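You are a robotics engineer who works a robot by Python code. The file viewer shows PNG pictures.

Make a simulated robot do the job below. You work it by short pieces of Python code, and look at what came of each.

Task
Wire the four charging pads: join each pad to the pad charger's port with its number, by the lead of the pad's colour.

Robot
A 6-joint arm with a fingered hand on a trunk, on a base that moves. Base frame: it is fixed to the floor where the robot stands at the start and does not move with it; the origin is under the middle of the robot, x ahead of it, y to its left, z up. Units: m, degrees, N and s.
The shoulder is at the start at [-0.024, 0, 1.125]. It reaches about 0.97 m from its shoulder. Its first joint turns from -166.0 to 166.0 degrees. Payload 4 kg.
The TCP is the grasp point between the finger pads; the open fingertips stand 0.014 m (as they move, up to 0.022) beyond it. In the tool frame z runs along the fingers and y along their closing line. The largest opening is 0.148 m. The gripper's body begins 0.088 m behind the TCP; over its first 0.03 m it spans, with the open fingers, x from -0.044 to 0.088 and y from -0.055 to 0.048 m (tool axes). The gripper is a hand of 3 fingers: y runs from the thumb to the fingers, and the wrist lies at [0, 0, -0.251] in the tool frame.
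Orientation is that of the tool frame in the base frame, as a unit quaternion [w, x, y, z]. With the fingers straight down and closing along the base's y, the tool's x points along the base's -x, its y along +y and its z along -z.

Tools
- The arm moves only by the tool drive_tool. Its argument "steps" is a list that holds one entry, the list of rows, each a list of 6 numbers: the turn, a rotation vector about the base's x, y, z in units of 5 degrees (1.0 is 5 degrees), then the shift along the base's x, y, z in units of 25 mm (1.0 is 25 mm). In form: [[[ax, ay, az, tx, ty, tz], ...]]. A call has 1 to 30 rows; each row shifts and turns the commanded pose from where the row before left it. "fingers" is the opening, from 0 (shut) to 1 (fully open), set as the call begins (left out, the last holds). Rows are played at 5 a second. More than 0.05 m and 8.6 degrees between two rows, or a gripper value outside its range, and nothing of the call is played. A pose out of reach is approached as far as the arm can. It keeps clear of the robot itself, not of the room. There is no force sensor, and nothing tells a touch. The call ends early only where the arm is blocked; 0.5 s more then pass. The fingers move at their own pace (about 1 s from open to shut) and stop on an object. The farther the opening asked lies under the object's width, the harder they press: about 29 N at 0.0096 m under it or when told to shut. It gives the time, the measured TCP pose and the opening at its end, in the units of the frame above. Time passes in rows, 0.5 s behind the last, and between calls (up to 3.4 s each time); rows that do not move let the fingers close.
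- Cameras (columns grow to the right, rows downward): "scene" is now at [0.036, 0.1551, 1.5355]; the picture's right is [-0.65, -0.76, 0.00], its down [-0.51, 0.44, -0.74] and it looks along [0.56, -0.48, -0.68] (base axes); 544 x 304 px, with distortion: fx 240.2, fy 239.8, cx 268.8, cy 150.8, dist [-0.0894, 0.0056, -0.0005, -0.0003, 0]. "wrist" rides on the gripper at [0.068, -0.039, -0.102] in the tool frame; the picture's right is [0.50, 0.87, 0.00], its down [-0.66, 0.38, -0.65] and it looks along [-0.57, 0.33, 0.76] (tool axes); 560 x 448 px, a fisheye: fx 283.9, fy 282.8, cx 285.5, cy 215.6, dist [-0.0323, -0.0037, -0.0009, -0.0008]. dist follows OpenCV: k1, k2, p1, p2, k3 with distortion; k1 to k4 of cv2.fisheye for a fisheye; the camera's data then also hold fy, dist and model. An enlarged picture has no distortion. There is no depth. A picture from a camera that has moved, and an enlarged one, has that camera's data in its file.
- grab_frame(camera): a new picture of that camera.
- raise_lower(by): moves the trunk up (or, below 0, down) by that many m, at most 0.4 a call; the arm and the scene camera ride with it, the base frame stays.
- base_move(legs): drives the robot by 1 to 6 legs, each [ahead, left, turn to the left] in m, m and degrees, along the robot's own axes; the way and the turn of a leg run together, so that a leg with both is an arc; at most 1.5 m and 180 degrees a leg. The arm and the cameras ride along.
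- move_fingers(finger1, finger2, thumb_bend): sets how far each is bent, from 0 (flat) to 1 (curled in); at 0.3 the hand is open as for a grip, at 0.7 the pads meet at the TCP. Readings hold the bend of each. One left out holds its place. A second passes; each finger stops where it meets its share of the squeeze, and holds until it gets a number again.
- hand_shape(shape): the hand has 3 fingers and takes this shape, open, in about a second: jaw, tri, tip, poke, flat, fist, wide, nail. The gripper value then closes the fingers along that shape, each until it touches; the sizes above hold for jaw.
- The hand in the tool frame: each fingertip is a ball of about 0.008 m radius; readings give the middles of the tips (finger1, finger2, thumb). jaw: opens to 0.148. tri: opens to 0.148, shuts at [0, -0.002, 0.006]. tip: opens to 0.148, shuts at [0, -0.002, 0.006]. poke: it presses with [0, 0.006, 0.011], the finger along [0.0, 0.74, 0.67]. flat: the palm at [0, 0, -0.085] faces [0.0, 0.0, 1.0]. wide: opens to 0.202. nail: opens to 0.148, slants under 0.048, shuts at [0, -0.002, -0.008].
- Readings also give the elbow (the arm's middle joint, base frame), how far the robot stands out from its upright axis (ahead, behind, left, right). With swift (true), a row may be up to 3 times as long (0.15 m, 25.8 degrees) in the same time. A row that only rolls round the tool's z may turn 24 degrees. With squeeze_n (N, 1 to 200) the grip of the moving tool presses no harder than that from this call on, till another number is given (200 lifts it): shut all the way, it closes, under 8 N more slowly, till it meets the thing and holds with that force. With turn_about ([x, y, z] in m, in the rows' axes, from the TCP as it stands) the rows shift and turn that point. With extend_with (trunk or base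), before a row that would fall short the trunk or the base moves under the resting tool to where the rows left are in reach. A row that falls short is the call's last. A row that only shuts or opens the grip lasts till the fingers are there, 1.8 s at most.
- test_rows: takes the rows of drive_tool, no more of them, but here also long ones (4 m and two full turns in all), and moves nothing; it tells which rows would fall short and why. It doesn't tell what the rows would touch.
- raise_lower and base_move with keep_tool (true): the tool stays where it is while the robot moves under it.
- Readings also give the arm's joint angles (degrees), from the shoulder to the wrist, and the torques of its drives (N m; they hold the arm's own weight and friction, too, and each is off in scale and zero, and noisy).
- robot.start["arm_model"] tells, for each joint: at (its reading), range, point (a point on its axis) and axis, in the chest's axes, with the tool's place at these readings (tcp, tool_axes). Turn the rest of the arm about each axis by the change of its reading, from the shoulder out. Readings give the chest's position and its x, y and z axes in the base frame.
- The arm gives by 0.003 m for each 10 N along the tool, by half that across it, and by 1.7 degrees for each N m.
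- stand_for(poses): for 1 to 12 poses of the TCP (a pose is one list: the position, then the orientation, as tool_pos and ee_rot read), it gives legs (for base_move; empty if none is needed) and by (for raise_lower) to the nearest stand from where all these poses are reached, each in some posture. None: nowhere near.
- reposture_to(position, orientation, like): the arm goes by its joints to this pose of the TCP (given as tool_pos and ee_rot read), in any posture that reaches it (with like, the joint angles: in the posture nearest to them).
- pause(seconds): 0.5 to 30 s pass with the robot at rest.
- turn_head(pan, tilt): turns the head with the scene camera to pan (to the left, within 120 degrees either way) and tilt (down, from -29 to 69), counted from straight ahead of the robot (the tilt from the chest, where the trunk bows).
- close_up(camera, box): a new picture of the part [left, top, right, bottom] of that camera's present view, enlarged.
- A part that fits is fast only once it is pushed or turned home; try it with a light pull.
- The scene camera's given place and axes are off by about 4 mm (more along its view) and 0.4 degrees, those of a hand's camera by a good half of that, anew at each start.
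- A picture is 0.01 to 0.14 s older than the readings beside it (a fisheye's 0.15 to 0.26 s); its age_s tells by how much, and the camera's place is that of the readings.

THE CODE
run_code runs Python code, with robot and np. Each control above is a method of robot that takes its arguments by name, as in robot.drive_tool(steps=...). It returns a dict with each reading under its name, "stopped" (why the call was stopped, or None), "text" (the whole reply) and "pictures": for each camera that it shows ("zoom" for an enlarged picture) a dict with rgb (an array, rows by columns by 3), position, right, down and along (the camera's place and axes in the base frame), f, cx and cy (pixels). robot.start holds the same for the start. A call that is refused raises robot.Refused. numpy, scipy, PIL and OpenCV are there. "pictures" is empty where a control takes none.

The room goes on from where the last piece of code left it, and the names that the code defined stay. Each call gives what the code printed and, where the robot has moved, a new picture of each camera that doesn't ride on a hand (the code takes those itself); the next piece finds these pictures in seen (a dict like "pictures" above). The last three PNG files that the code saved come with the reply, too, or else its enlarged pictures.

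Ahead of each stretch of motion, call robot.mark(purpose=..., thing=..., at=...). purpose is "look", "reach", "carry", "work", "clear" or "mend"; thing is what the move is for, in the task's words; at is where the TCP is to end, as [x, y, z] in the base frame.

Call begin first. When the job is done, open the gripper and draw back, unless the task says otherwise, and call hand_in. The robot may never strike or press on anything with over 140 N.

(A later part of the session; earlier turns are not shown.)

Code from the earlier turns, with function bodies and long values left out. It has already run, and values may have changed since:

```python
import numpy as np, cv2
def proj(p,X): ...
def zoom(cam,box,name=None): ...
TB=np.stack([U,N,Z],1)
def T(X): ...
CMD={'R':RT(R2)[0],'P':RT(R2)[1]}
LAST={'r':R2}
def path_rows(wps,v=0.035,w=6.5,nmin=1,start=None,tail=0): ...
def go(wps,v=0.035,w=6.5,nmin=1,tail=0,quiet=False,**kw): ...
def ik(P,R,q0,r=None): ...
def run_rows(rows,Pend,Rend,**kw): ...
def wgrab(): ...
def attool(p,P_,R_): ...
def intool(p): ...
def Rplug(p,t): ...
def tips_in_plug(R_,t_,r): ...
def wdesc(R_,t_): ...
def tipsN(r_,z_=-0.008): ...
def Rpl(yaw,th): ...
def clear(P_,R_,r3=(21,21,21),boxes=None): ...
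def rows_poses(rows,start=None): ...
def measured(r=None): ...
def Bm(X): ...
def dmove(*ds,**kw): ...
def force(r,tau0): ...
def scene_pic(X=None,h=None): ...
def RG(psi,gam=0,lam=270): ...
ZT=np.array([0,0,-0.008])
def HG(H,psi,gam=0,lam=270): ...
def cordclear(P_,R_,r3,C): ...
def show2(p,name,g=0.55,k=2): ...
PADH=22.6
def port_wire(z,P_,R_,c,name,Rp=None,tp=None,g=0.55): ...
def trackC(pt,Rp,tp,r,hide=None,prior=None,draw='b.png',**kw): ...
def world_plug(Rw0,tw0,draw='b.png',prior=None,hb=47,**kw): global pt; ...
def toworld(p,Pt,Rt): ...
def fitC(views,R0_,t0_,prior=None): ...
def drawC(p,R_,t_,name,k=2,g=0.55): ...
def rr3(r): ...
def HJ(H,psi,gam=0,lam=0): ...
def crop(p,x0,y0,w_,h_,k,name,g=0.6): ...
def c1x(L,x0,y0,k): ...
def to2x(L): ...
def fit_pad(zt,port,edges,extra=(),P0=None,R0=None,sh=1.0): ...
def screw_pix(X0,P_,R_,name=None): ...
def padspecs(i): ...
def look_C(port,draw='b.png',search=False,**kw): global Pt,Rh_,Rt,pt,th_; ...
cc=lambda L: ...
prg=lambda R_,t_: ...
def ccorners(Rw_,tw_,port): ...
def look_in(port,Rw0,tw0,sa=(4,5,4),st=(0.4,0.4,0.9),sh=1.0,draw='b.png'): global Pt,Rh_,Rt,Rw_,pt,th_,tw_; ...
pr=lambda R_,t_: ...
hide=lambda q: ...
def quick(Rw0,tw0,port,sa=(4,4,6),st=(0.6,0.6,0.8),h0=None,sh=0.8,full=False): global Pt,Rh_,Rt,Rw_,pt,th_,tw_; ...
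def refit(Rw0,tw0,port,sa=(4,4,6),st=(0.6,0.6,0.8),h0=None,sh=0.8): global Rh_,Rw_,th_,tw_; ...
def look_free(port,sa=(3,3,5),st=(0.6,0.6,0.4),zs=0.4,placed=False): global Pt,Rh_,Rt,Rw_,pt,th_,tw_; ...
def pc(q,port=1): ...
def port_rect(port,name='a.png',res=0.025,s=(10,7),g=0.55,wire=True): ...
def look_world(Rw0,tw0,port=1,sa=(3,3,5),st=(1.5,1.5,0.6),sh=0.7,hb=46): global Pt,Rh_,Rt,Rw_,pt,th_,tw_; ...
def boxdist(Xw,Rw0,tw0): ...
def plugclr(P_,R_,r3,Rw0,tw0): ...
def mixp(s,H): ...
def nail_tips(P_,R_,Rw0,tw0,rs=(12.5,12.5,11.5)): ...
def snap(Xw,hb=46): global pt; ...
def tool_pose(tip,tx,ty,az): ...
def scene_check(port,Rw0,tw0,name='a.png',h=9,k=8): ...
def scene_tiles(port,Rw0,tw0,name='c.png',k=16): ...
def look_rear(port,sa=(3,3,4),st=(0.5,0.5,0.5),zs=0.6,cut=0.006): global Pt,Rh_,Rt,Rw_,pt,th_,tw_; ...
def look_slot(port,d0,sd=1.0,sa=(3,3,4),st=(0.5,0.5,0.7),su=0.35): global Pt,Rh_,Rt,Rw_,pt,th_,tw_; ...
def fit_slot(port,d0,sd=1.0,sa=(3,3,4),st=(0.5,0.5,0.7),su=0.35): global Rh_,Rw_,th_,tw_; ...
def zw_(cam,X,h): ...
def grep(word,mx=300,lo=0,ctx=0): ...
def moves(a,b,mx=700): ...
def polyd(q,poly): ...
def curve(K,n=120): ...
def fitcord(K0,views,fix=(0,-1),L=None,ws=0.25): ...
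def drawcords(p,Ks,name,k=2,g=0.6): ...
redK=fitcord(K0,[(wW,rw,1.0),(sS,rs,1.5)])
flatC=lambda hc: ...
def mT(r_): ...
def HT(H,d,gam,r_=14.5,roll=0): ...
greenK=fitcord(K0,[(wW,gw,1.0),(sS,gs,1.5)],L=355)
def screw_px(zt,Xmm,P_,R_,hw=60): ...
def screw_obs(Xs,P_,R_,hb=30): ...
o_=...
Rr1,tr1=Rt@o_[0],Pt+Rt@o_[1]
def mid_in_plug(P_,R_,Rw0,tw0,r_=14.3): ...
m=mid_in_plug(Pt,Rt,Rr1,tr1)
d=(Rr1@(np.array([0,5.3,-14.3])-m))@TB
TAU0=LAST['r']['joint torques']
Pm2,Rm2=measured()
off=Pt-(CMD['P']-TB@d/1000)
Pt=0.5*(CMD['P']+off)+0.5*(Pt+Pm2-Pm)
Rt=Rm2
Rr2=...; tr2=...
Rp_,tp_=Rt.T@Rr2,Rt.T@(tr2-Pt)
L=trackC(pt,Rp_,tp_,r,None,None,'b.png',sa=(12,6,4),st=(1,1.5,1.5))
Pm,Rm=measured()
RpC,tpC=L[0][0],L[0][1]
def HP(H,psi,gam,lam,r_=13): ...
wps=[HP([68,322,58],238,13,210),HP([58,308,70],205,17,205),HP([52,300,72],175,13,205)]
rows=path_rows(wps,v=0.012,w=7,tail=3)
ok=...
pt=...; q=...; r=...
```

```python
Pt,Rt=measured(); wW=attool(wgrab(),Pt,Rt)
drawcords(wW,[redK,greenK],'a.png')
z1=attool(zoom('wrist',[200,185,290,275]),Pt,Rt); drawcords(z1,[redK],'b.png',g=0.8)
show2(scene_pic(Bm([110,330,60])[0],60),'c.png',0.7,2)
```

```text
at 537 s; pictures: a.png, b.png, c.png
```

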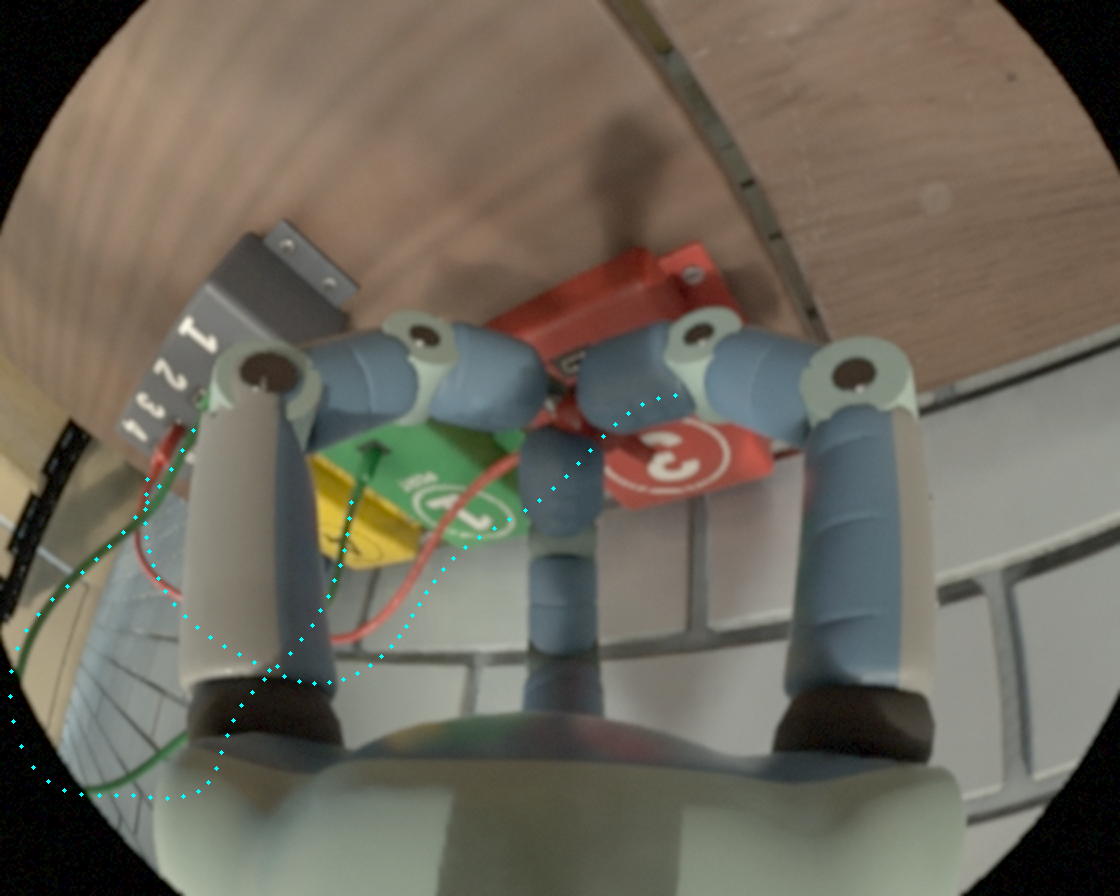

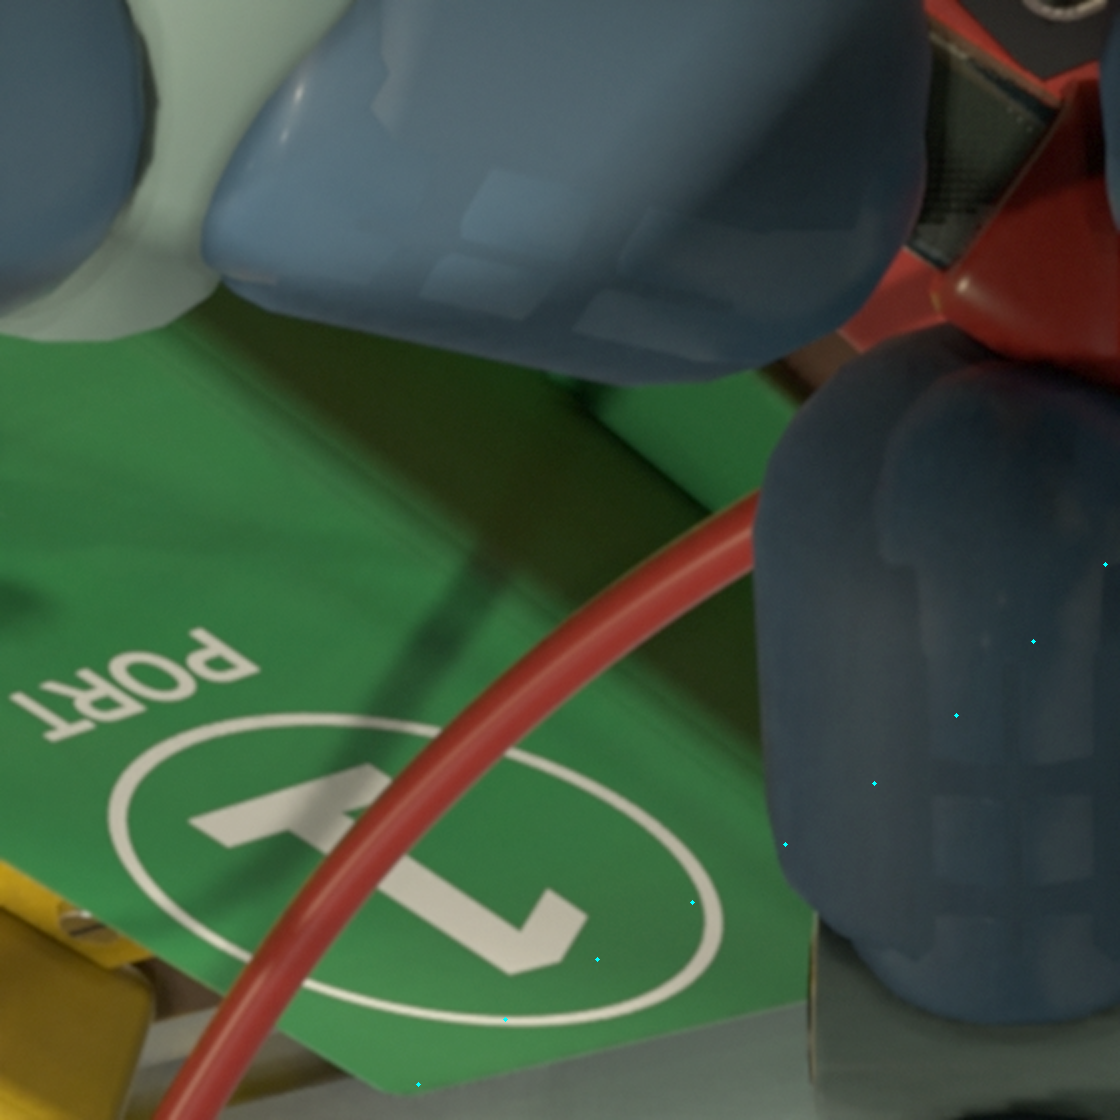

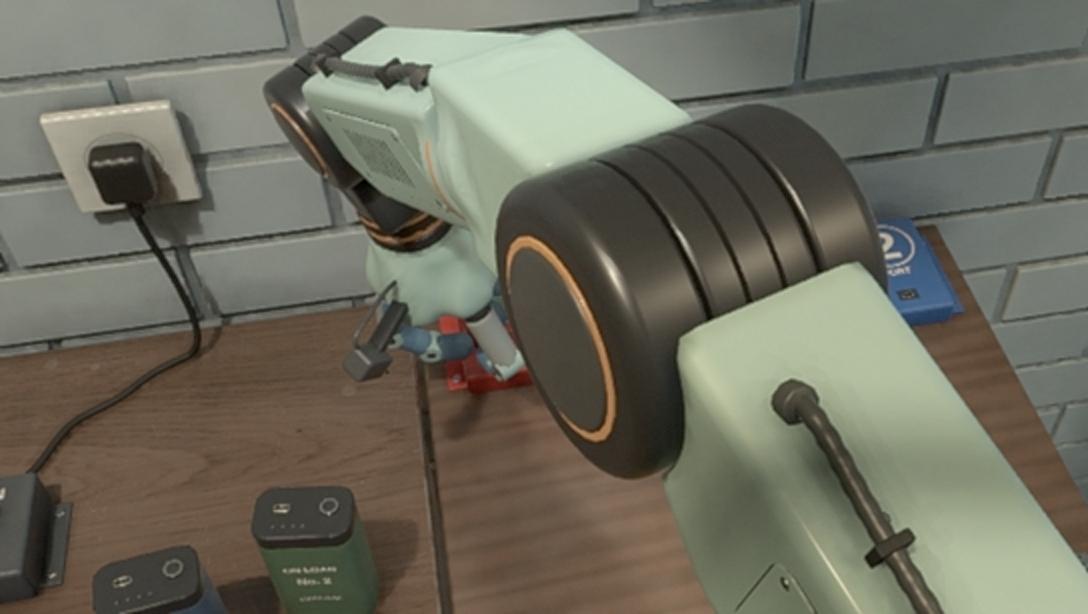

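```python
OF=np.array([1.5,0.5,0.0])
wps=[HP(np.array([47,283,58])-OF,150,6,205),HP(np.array([43.5,273,40])-OF,133,1,205),HP(np.array([43.5,273,31.5])-OF,130,0,205)]
rows=path_rows(wps,v=0.010,w=6,tail=3); q=np.array(LAST['r']['joint angles']); print(len(rows)); ok=True
for P_,R_ in rows_poses(rows)[:-3]:
    q,e=ik(P_,R_,q); ok&=e<1e-3; print((T(P_+R_@ZT)*1000).round(0),clear(P_,R_,(13,13,13)),q,e)
if ok:
    r=run_rows(rows,*wps[-1])
    show2(wgrab(),'a.png',0.7,2); show2(scene_pic(Bm([80,310,40])[0],24),'c.png',0.7,2)
    q=proj(intool(wgrab()),tpC-RpC[:,2]*0.03)[0]; pt=intool(zoom('wrist',[q[0]-56,q[1]-56,q[0]+56,q[1]+56])); show2(pt,'b.png',0.7,2)
```

```text
13
[ 54. 293.  71.] {'table': 59.8} [-19.9  59.    0.   52.8 -17.1  61.    5.1] 0.0
[ 52. 289.  68.] {'table': 57.4} [-19.7  58.9   0.   53.4 -15.6  60.7   9.1] 0.0
[ 50. 285.  65.] {'table': 54.6} [-19.4  58.6   0.   54.3 -13.9  60.   13.6] 0.0
[ 48. 281.  62.] {'table': 51.9} [-19.1  58.2   0.   55.5 -12.2  59.1  18. ] 0.0
[ 46. 277.  58.] {'table': 48.8} [-18.8  57.9   0.   56.7 -10.4  58.1  22.5] 0.0
[ 44. 274.  54.] {'table': 44.4} [-18.5  57.8   0.   57.5  -8.6  57.3  26.7] 0.0
[ 43. 271.  48.] {'table': 38.9} [-18.1  58.    0.   58.   -6.7  56.7  30.9] 0.0
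[ 41. 268.  42.] {'table': 33.0} [-17.7  58.3   0.   58.5  -4.8  55.9  34.8] 0.0
[ 40. 266.  35.] {'table': 26.6} [-17.4  58.7   0.   58.7  -3.3  55.3  37.6] 0.0
[ 40. 266.  31.] {'table': 22.9} [-17.2  59.2   0.   58.4  -2.7  55.2  38.4] 0.0
t 539.3 tcp(T) [ 41.0723 267.3624  22.6   ] err mm(T) [ 1.2954  0.9704 -0.9   ] rot err [ 0.0746 -0.2451 -0.0236] stopped None
 bend [0.73, 0.72, 0.6] tips [[0.0104, 0.006, -0.0088], [-0.012, 0.0059, -0.0081], [-0.0007, -0.013, -0.0085]] 
 q [-17.1, 59.6, 0.0, 57.6, -2.9, 55.7, 38.5] tau [0.44, -26.18, 0.39, -6.11, -0.11, -0.22, -0.13]
at 539 s; pictures: scene, a.png, c.png, b.png
```

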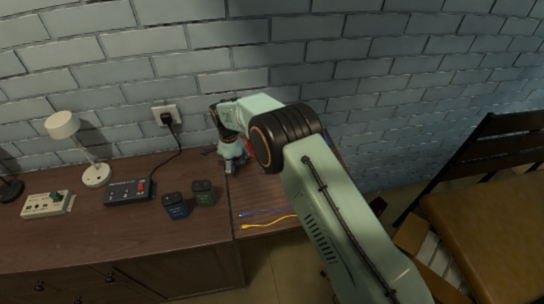

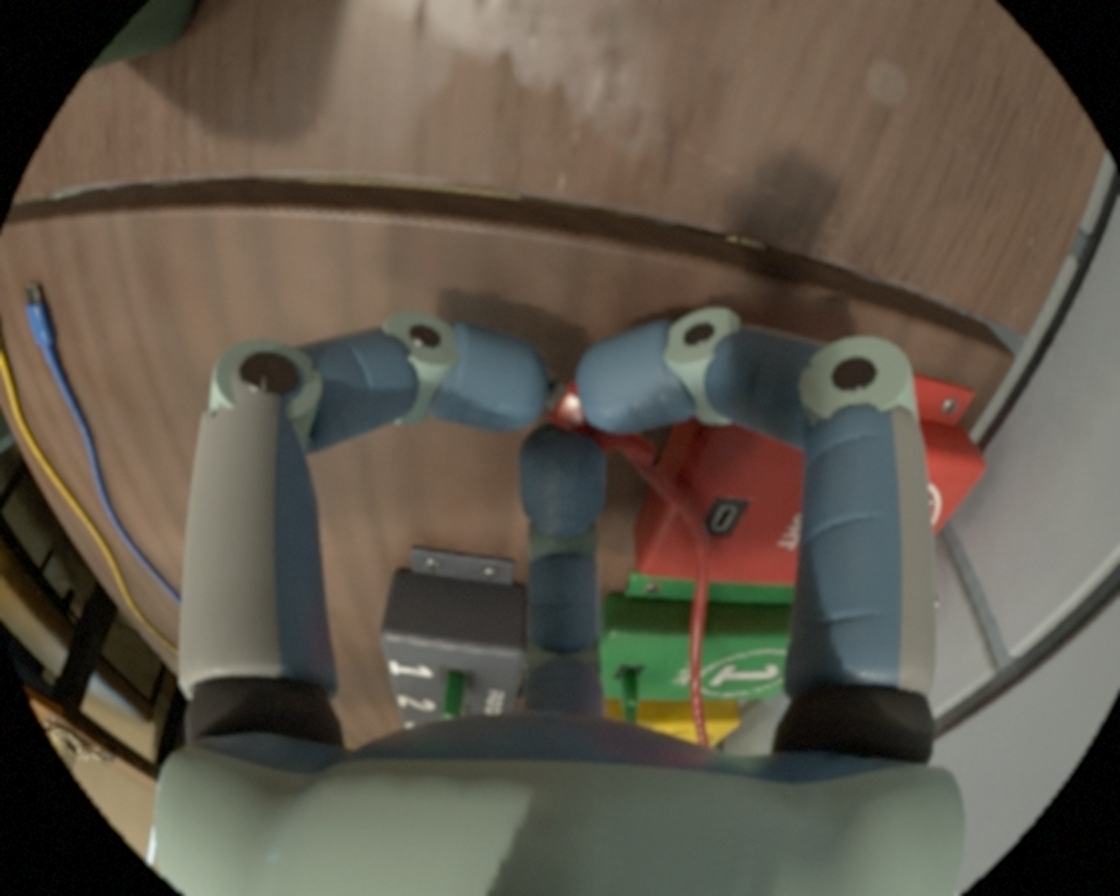

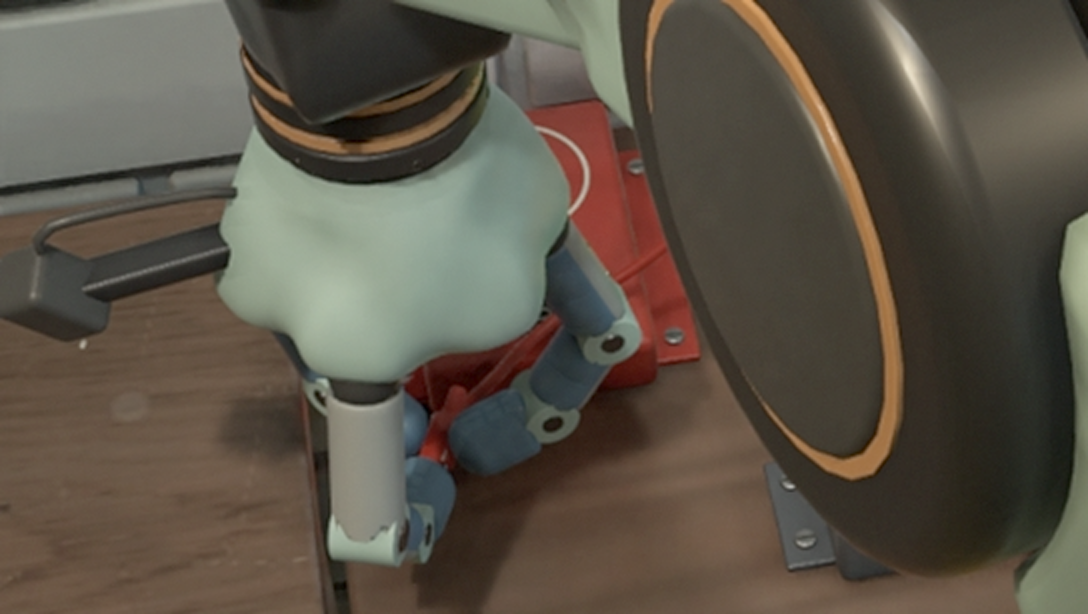

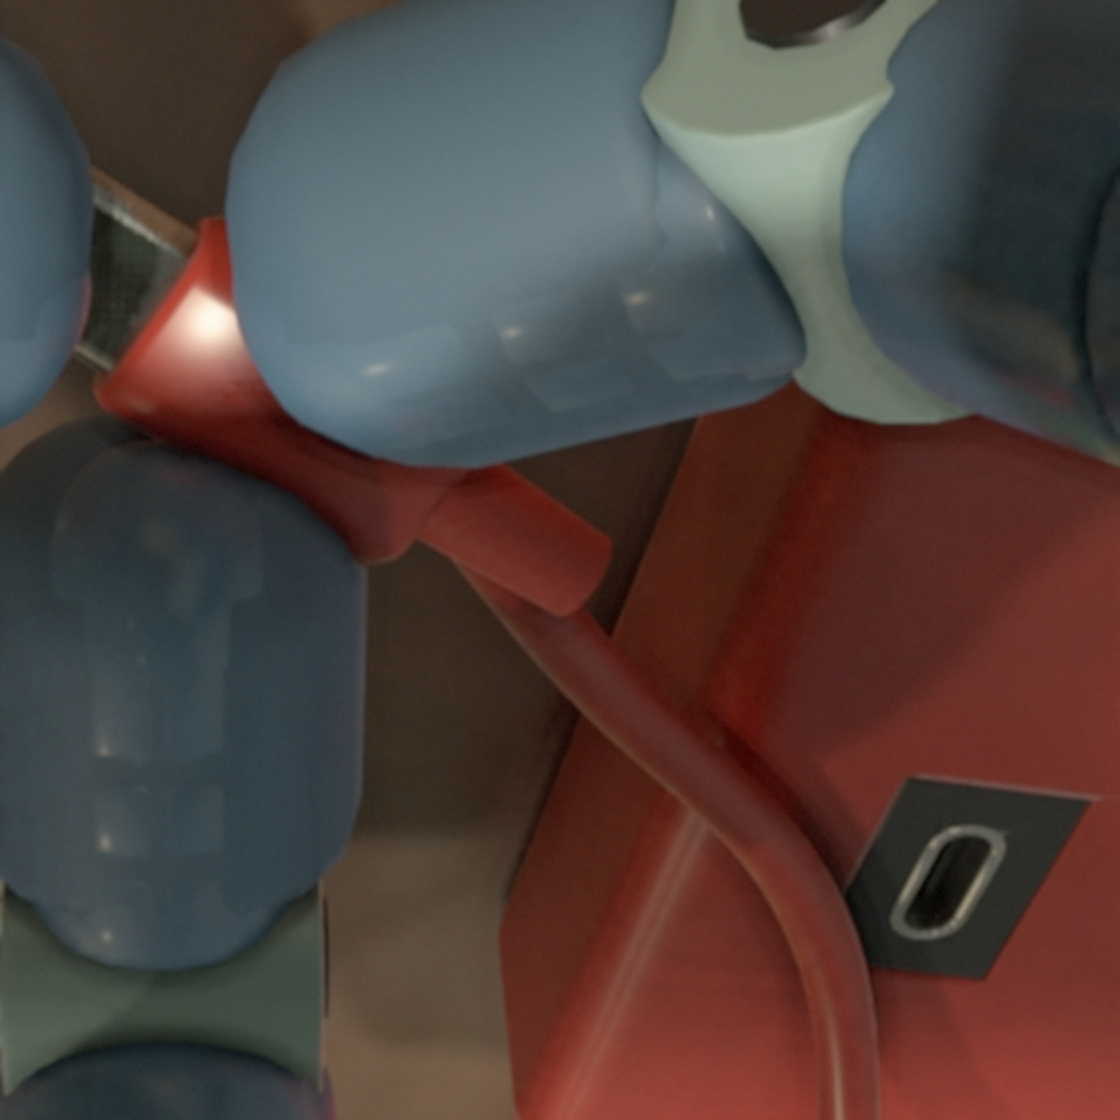

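```python
robot.mark(purpose='reach',thing="red lead's small plug: let it swing nose-down and take it by its body",at=[float(x) for x in HG([46,279,18],130,0)[0]])
r=dmove([0,0,-1.0],[0,0,0],tail=4,fingers=0.17,squeeze_n=200)
show2(wgrab(),'a.png',0.7,2); zs=scene_pic(Bm([60,280,20])[0],12); show2(zs,'c.png',0.7,2)
q=proj(intool(wgrab()),tpC-RpC[:,2]*0.02+np.array([0,0,0.007]))[0]; pt=intool(zoom('wrist',[q[0]-47,q[1]-47,q[0]+47,q[1]+47])); show2(pt,'b.png',0.7,2)
```

```text
t 540.6 tcp(T) [ 41.1332 268.5313  22.7   ] err mm(T) [1.3564 2.1393 0.2   ] rot err [ 0.0746 -0.2451 -0.0236] stopped None
 bend [0.69, 0.68, 0.56] tips [[0.0177, 0.0098, -0.0079], [-0.0186, 0.0103, -0.008], [-0.0006, -0.0193, -0.0085]] 
 q [-17.1, 59.8, 0.0, 57.6, -2.9, 55.6, 38.5] tau [0.48, -25.85, 0.52, -6.12, -0.08, -0.17, -0.1]
at 541 s; pictures: scene, a.png, c.png, b.png
```

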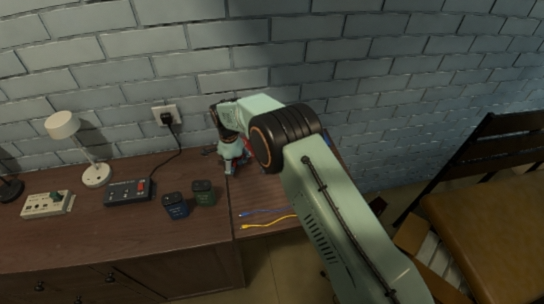

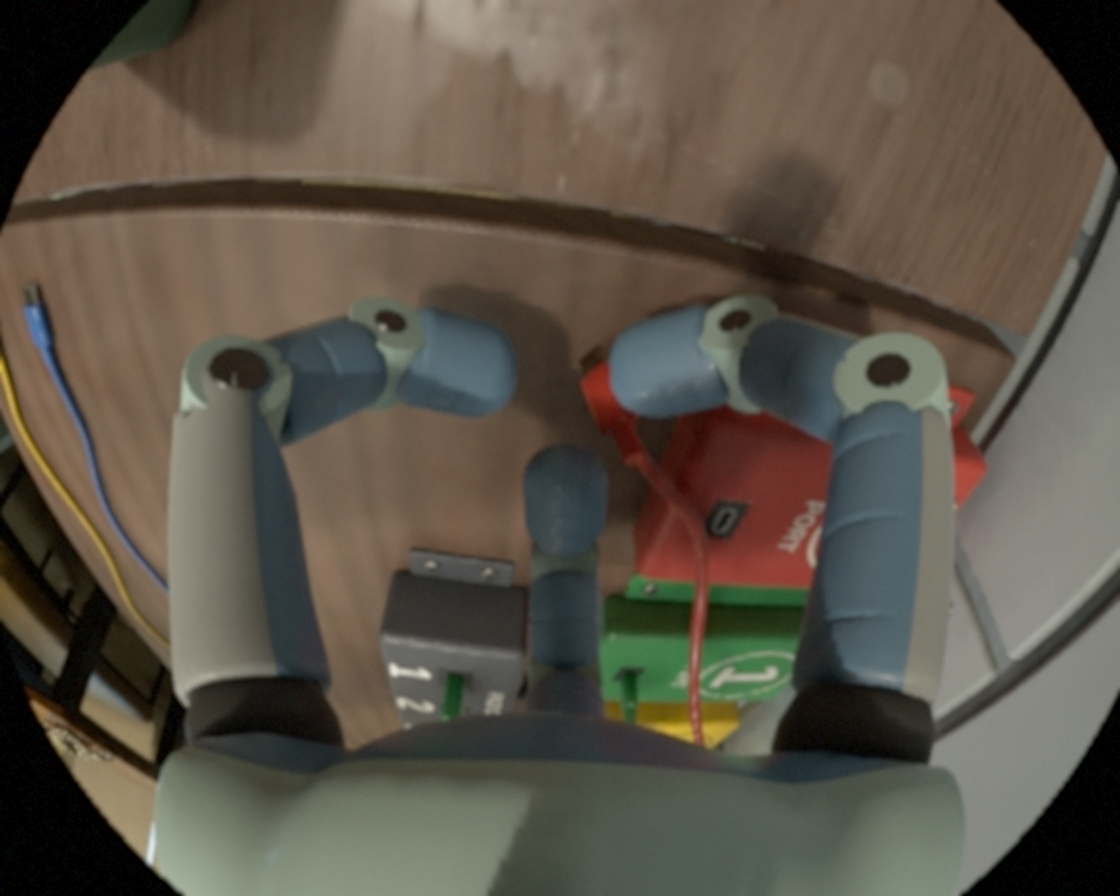

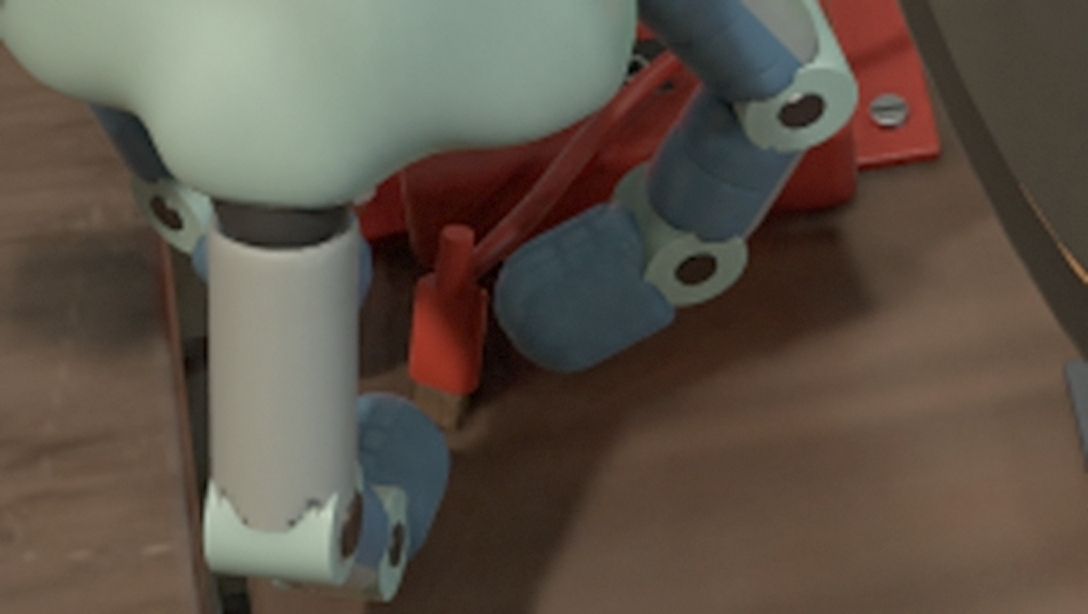

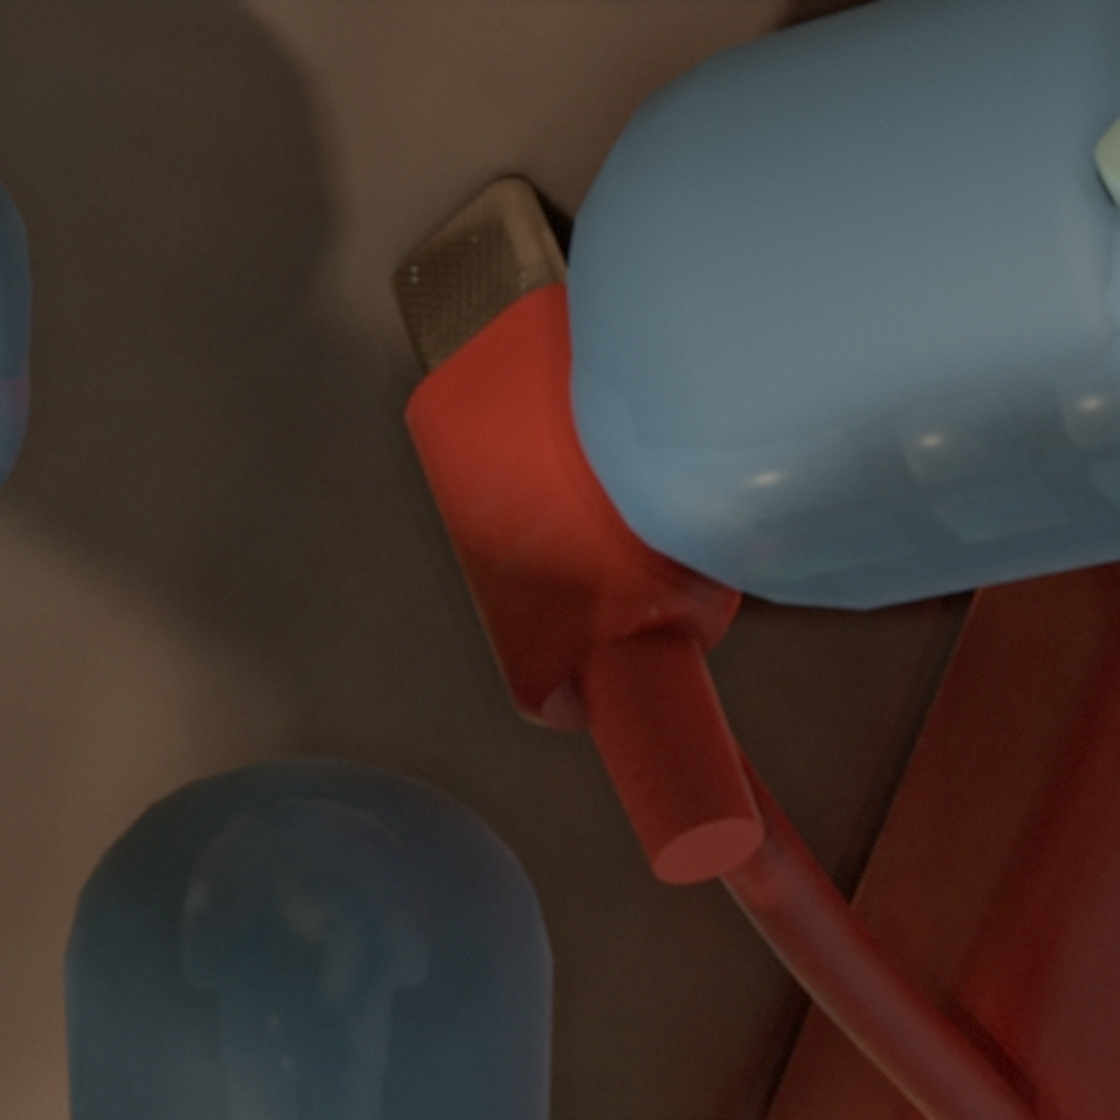

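```python
Pm,Rm=measured(); Pt=0.5*(Pm+CMD['P']+TB@np.array([1.3,1.0,0.5])/1000); Rt=Rm
obw={'body':[(406,410),(430,480),(470,590),(515,705),(535,722),(735,612)],'shell':[(393,275),(440,228),(505,178),(530,185),(548,230),(410,325)],'rel':[(600,745),(630,815),(735,740),(710,665)],'end':[(655,862),(690,825),(735,816),(763,830),(740,865),(690,884)]}
obs={'body':[(415,285),(411,340),(409,372),(430,388),(465,394),(483,340),(487,295)],'shell':[(413,400),(450,428),(464,410)],'rel':[(441,232),(438,262),(474,235),(473,255),(457,225)]}
R0=Rpl(245,75); t0=Bm([46,279,1])[0]
R1,t1,s=fitC([(toworld(pt,Pt,Rt),obw,2.0)],R0,t0); print('wrist only',wdesc(R1,t1),s.sd.round(1))
R2,t2=world_plug(R1,t1,draw='b.png',sa=(2,2,3),st=(0.5,0.5,1))
drawC(zs,R2,t2,'a.png')
zq=intool(zoom('wrist',[315,212,409,306])); port_wire(zq,Pt,Rt,[79,318.5,PADH],'c.png',Rt.T@R2,Rt.T@(t2-Pt))
print('joint',(T(t2-R2[:,2]*0.0245)*1000).round(1),'H',(T(Pt+Rt@ZT)*1000).round(1))
```

```text
wrist only tip [ 43.65 274.81   1.54] axis [-0.193 -0.316 -0.929] (yaw -121.4) top [-0.501 -0.782  0.37 ] [0.1 0.7 1.1 1.1 0.7 2.4]
   tool tip [ 0.12  7.16 21.09] axis tilt x 4.20 y -21.20 normal az -74.9 144 194
   tool tip [ 0.12  7.17 21.09] axis tilt x 4.20 y -21.21 normal az -74.9 144 194
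   tool tip [ 0.14  7.15 21.04] axis tilt x 4.15 y -21.13 normal az -75.0 144 194
tip [ 43.53 274.76   1.78] axis [-0.189 -0.313 -0.931] (yaw -121.0) top [-0.537 -0.76   0.365]
joint [ 48.2 282.4  24.6] H [ 41.1 268.   30.8]
at 541 s; pictures: b.png, a.png, c.png
```

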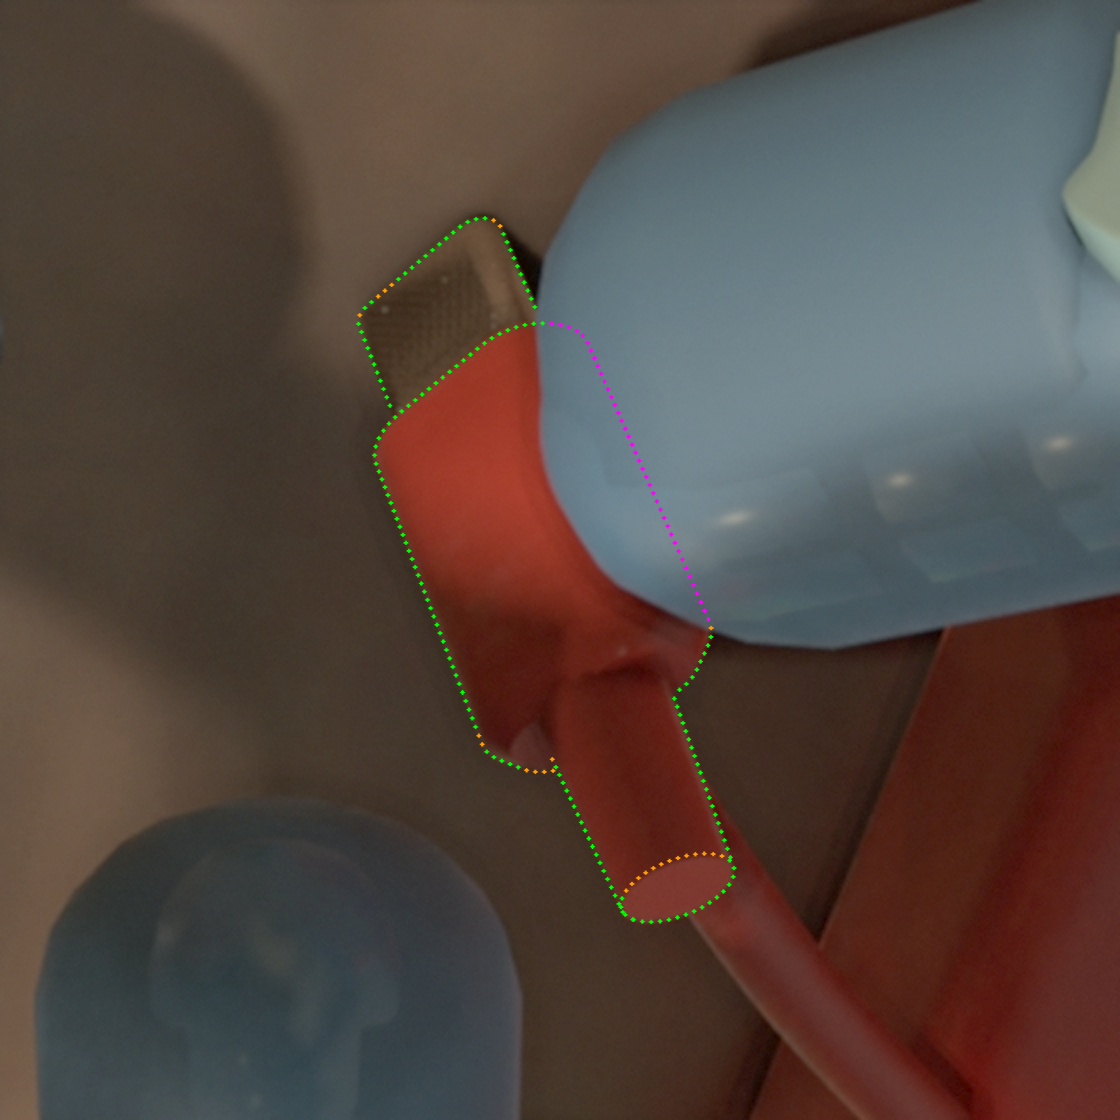

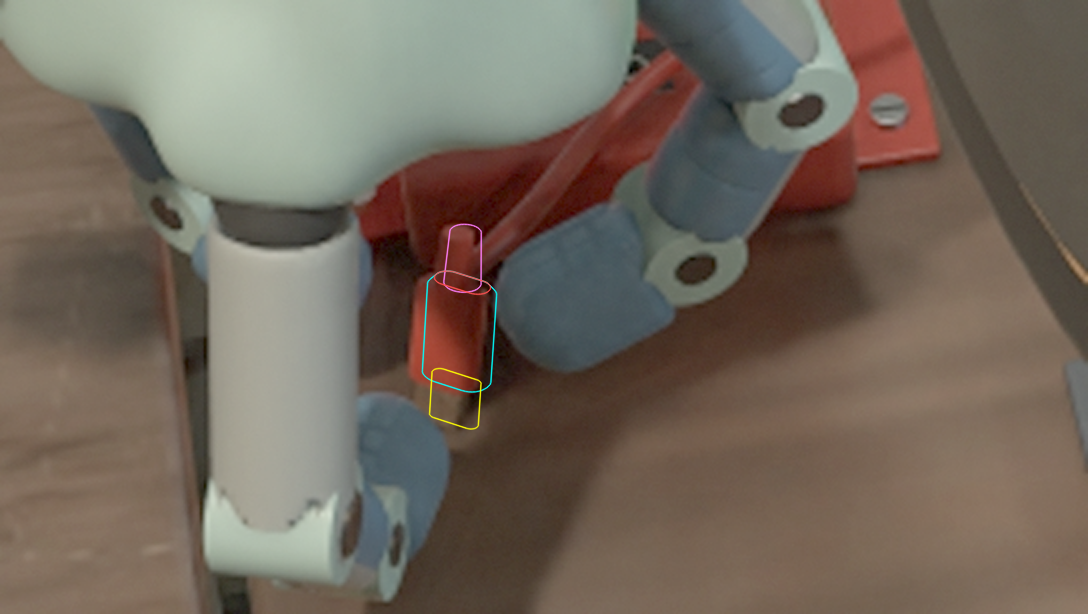

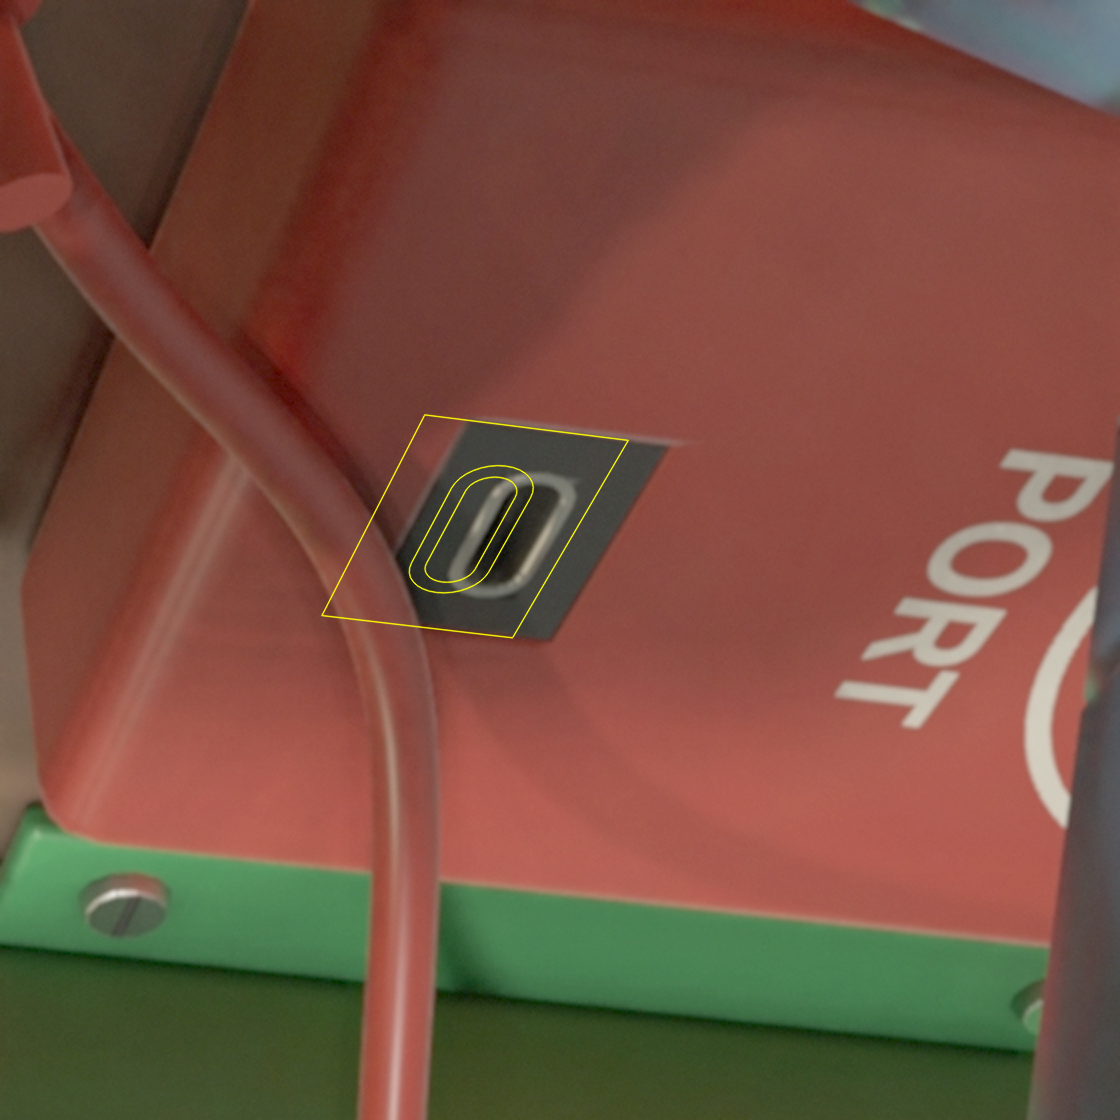

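```python
off=Pt-CMD['P']; dR=Rt@CMD['R'].T
def cmdp(PR): return PR[0]-off,dR.T@PR[1]
Hg=T(t2-R2[:,2]*0.020)*1000+[0,0.3,0]; print(Hg.round(1))
wps=[cmdp(HG(Hg+[-0.5,-1.5,7],125,7,58)),cmdp(HG(Hg,122,13,58))]
rows=path_rows(wps,v=0.005,w=4,tail=3); q=np.array(LAST['r']['joint angles']); ok=True
sh=TB@np.array([0,-2.3,-1.3])/1000
for P_,R_ in rows_poses(rows)[:-3]:
    q,e=ik(P_,R_,q); ok&=e<1e-3; X=((P_+off+tipsN(0.018)@(dR@R_).T-t2)@R2*1000); print(X.round(1).tolist(),clear(P_+off+sh,dR@R_,(18,18,18)),q[3])
print(ok)
```

```text
[ 47.3 281.3  20.4]
[[-15.0, 10.6, -26.8], [15.2, 3.4, -28.8], [6.6, 31.5, -18.5]] {'table': 20.3} 56.6
[[-15.6, 5.8, -27.2], [14.9, -0.7, -28.8], [5.4, 27.6, -19.6]] {'pad3': (13.7, 0), 'table': 18.8} 52.3
[[-16.2, 0.5, -27.4], [14.5, -5.2, -28.4], [4.2, 23.2, -20.7]] {'pad3': (8.5, 0), 'table': 16.8} 46.9
[[-16.5, -3.5, -25.8], [14.3, -8.4, -26.3], [3.1, 20.0, -20.2]] {'pad3': (4.7, 0), 'flange3L': (14.1, 1), 'table': 13.7} 40.6
[[-16.7, -6.1, -22.8], [14.2, -10.2, -23.1], [2.3, 18.2, -18.4]] {'pad3': (2.8, 1), 'flange3L': (9.9, 2), 'table': 10.0} 33.5
[[-16.7, -7.2, -21.4], [14.2, -11.0, -21.5], [2.0, 17.4, -17.4]] {'pad3': (2.2, 1), 'flange3L': (8.0, 2), 'table': 8.2} 29.5
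True
at 541 s; pictures: none, as the robot has not moved
```

```python
Pm0=measured()[0]; Pt0=Pt.copy()
r=run_rows(rows,*wps[-1],fingers=0.14)
def upd():
    """hand pose: mean of command and reading, with the last offsets"""
    global Pt,Rt
    Pm_,Rm_=measured(); Pt=0.5*(CMD['P']+off)+0.5*(Pt0+Pm_-Pm0); Rt=Rm_
upd()
R3,t3=world_plug(R2,t2,draw='b.png',sa=(3,3,4),st=(1.5,1.5,1.5))
print(tips_in_plug(Rt.T@R3,Rt.T@(t3-Pt),r).round(1).tolist(), ((Pt+Rt@ZT-t3)@R3*1000).round(1))
```

```text
t 542.5 tcp(T) [ 46.5428 279.91    10.8   ] err mm(T) [ 1.5163  1.6761 -1.4496] rot err [-0.1555 -0.2069 -0.2966] stopped None
 bend [0.7, 0.7, 0.58] tips [[0.0158, 0.0089, -0.0076], [-0.0152, 0.0088, -0.008], [0.0005, -0.0184, -0.0079]] 
 q [-13.0, 74.9, 0.0, 27.8, 7.6, 79.5, 39.1] tau [0.75, -28.09, 0.19, -6.5, 0.18, -0.11, -0.1]
   tool tip [-0.65 -1.88 11.89] axis tilt x 0.89 y -9.41 normal az -84.8 155 218
   tool tip [-0.64 -1.88 11.88] axis tilt x 0.89 y -9.40 normal az -84.8 155 218
   tool tip [-0.65 -1.88 11.9 ] axis tilt x 0.89 y -9.41 normal az -84.8 155 218
tip [ 44.71 275.34   0.62] axis [-0.208 -0.324 -0.923] (yaw -122.7) top [-0.511 -0.768  0.385]
[[-17.4, -5.9, -20.7], [13.5, -8.5, -21.6], [0.3, 19.6, -16.8]] [ -0.8   1.5 -19.9]
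at 543 s; pictures: scene, b.png
```

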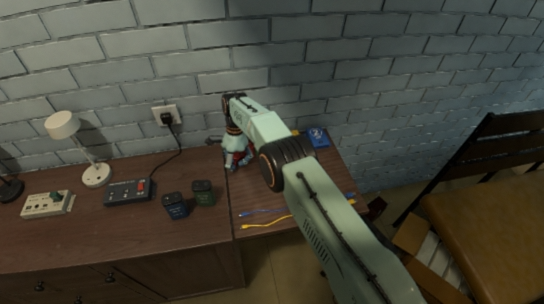

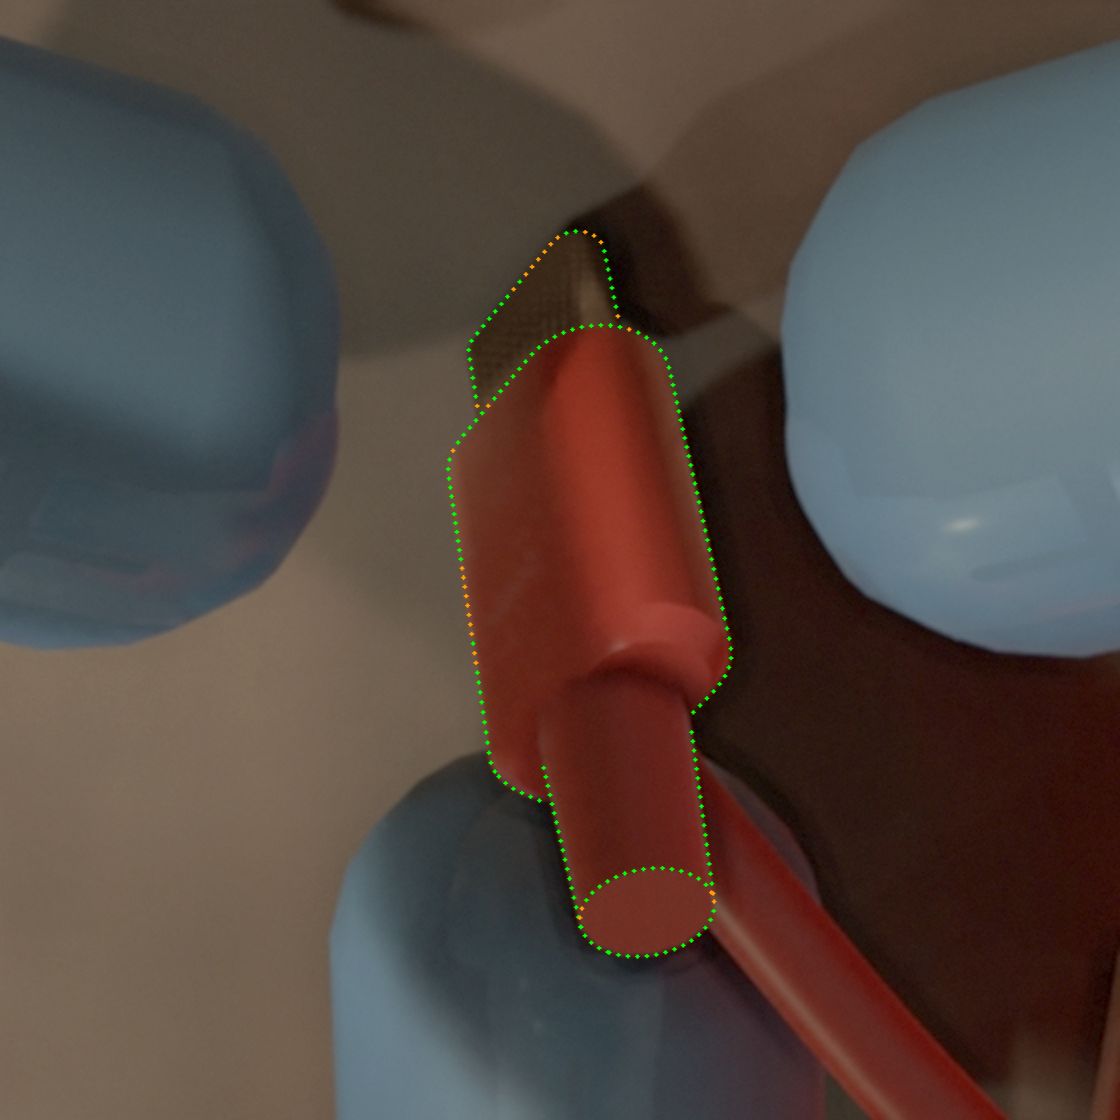

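```python
r=dmove([0.3,-0.2,0.2],tail=3,fingers=0.02,squeeze_n=6)
robot.mark(purpose='carry',thing="red lead's small plug back to pad 3's port",at=[float(x) for x in HG([79,318.5,PADH+24],150,0)[0]])
H1=T(CMD['P']+CMD['R']@ZT)*1000
wps=[HG(H1+[0.5,0,14],124,9,58),HG(H1+[5,4,29],130,4,58),HG([63,300,53],140,0,58)]
r=go(wps,v=0.009,w=5,tail=3,fingers=0.02,squeeze_n=10)
upd()
Rp0=Rplug(np.array([0,0,1.]),np.array([0,-1.,0])); tp0=np.array([0,-0.0005,0.012])
q=proj(intool(wgrab()),tp0-Rp0[:,2]*0.015)[0]; pt=intool(zoom('wrist',[q[0]-46,q[1]-46,q[0]+46,q[1]+46]))
L=trackC(pt,Rp0,tp0,r,None,None,'b.png',sa=(7,7,14),st=(1,1,1.2),n=4000,keep=8); print(tips_in_plug(L[0][0],L[0][1],r).round(1).tolist(),rr3(r))
print(wdesc(Rt@L[0][0],Pt+Rt@L[0][1]))
show2(wgrab(),'a.png',0.7,2); show2(scene_pic(Bm([70,305,40])[0],16),'c.png',0.7,2)
```

```text
t 544.1 tcp(T) [ 46.5428 279.91    10.8   ] err mm(T) [ 1.2163  1.8761 -1.6496] rot err [-0.0831 -0.2947 -0.2926] stopped None
 bend [0.74, 0.73, 0.61] tips [[0.0088, 0.0053, -0.0091], [-0.0091, 0.0048, -0.008], [0.0002, -0.0101, -0.0081]] 
 q [-13.0, 74.9, 0.0, 27.8, 7.6, 79.4, 39.1] tau [0.64, -27.21, 0.07, -6.33, 0.15, 0.0, -0.11]
t 546.4 tcp(T) [ 63.8147 301.3988  44.    ] err mm(T) [ 0.8147  1.3988 -1.    ] rot err [-0.1617 -0.0099 -0.2278] stopped None
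 bend [0.74, 0.73, 0.62] tips [[0.0089, 0.0059, -0.0099], [-0.0091, 0.0048, -0.008], [0.0002, -0.0101, -0.0081]] 
 q [-14.5, 63.2, 0.0, 45.9, -2.2, 63.7, 25.4] tau [0.47, -27.44, 0.27, -6.57, 0.01, -0.32, 0.0]
   tool tip [-1.26 -0.21 12.52] axis tilt x 4.35 y 1.43 normal az -87.8 81 135
   tool tip [-1.65  0.01 12.65] axis tilt x 3.85 y 1.72 normal az -88.7 75 131
   tool tip [-1.14 -0.09 12.55] axis tilt x 4.61 y 1.61 normal az -81.9 73 134
[[-12.1, -6.2, -21.4], [6.1, -5.8, -20.9], [-2.7, 9.5, -20.7]] [10.7 10.3 10.1]
tip [ 65.26 300.74  32.23] axis [-0.07   0.035 -0.997] (yaw 153.3) top [-0.215 -0.976 -0.019]
at 546 s; pictures: scene, b.png, a.png, c.png
```

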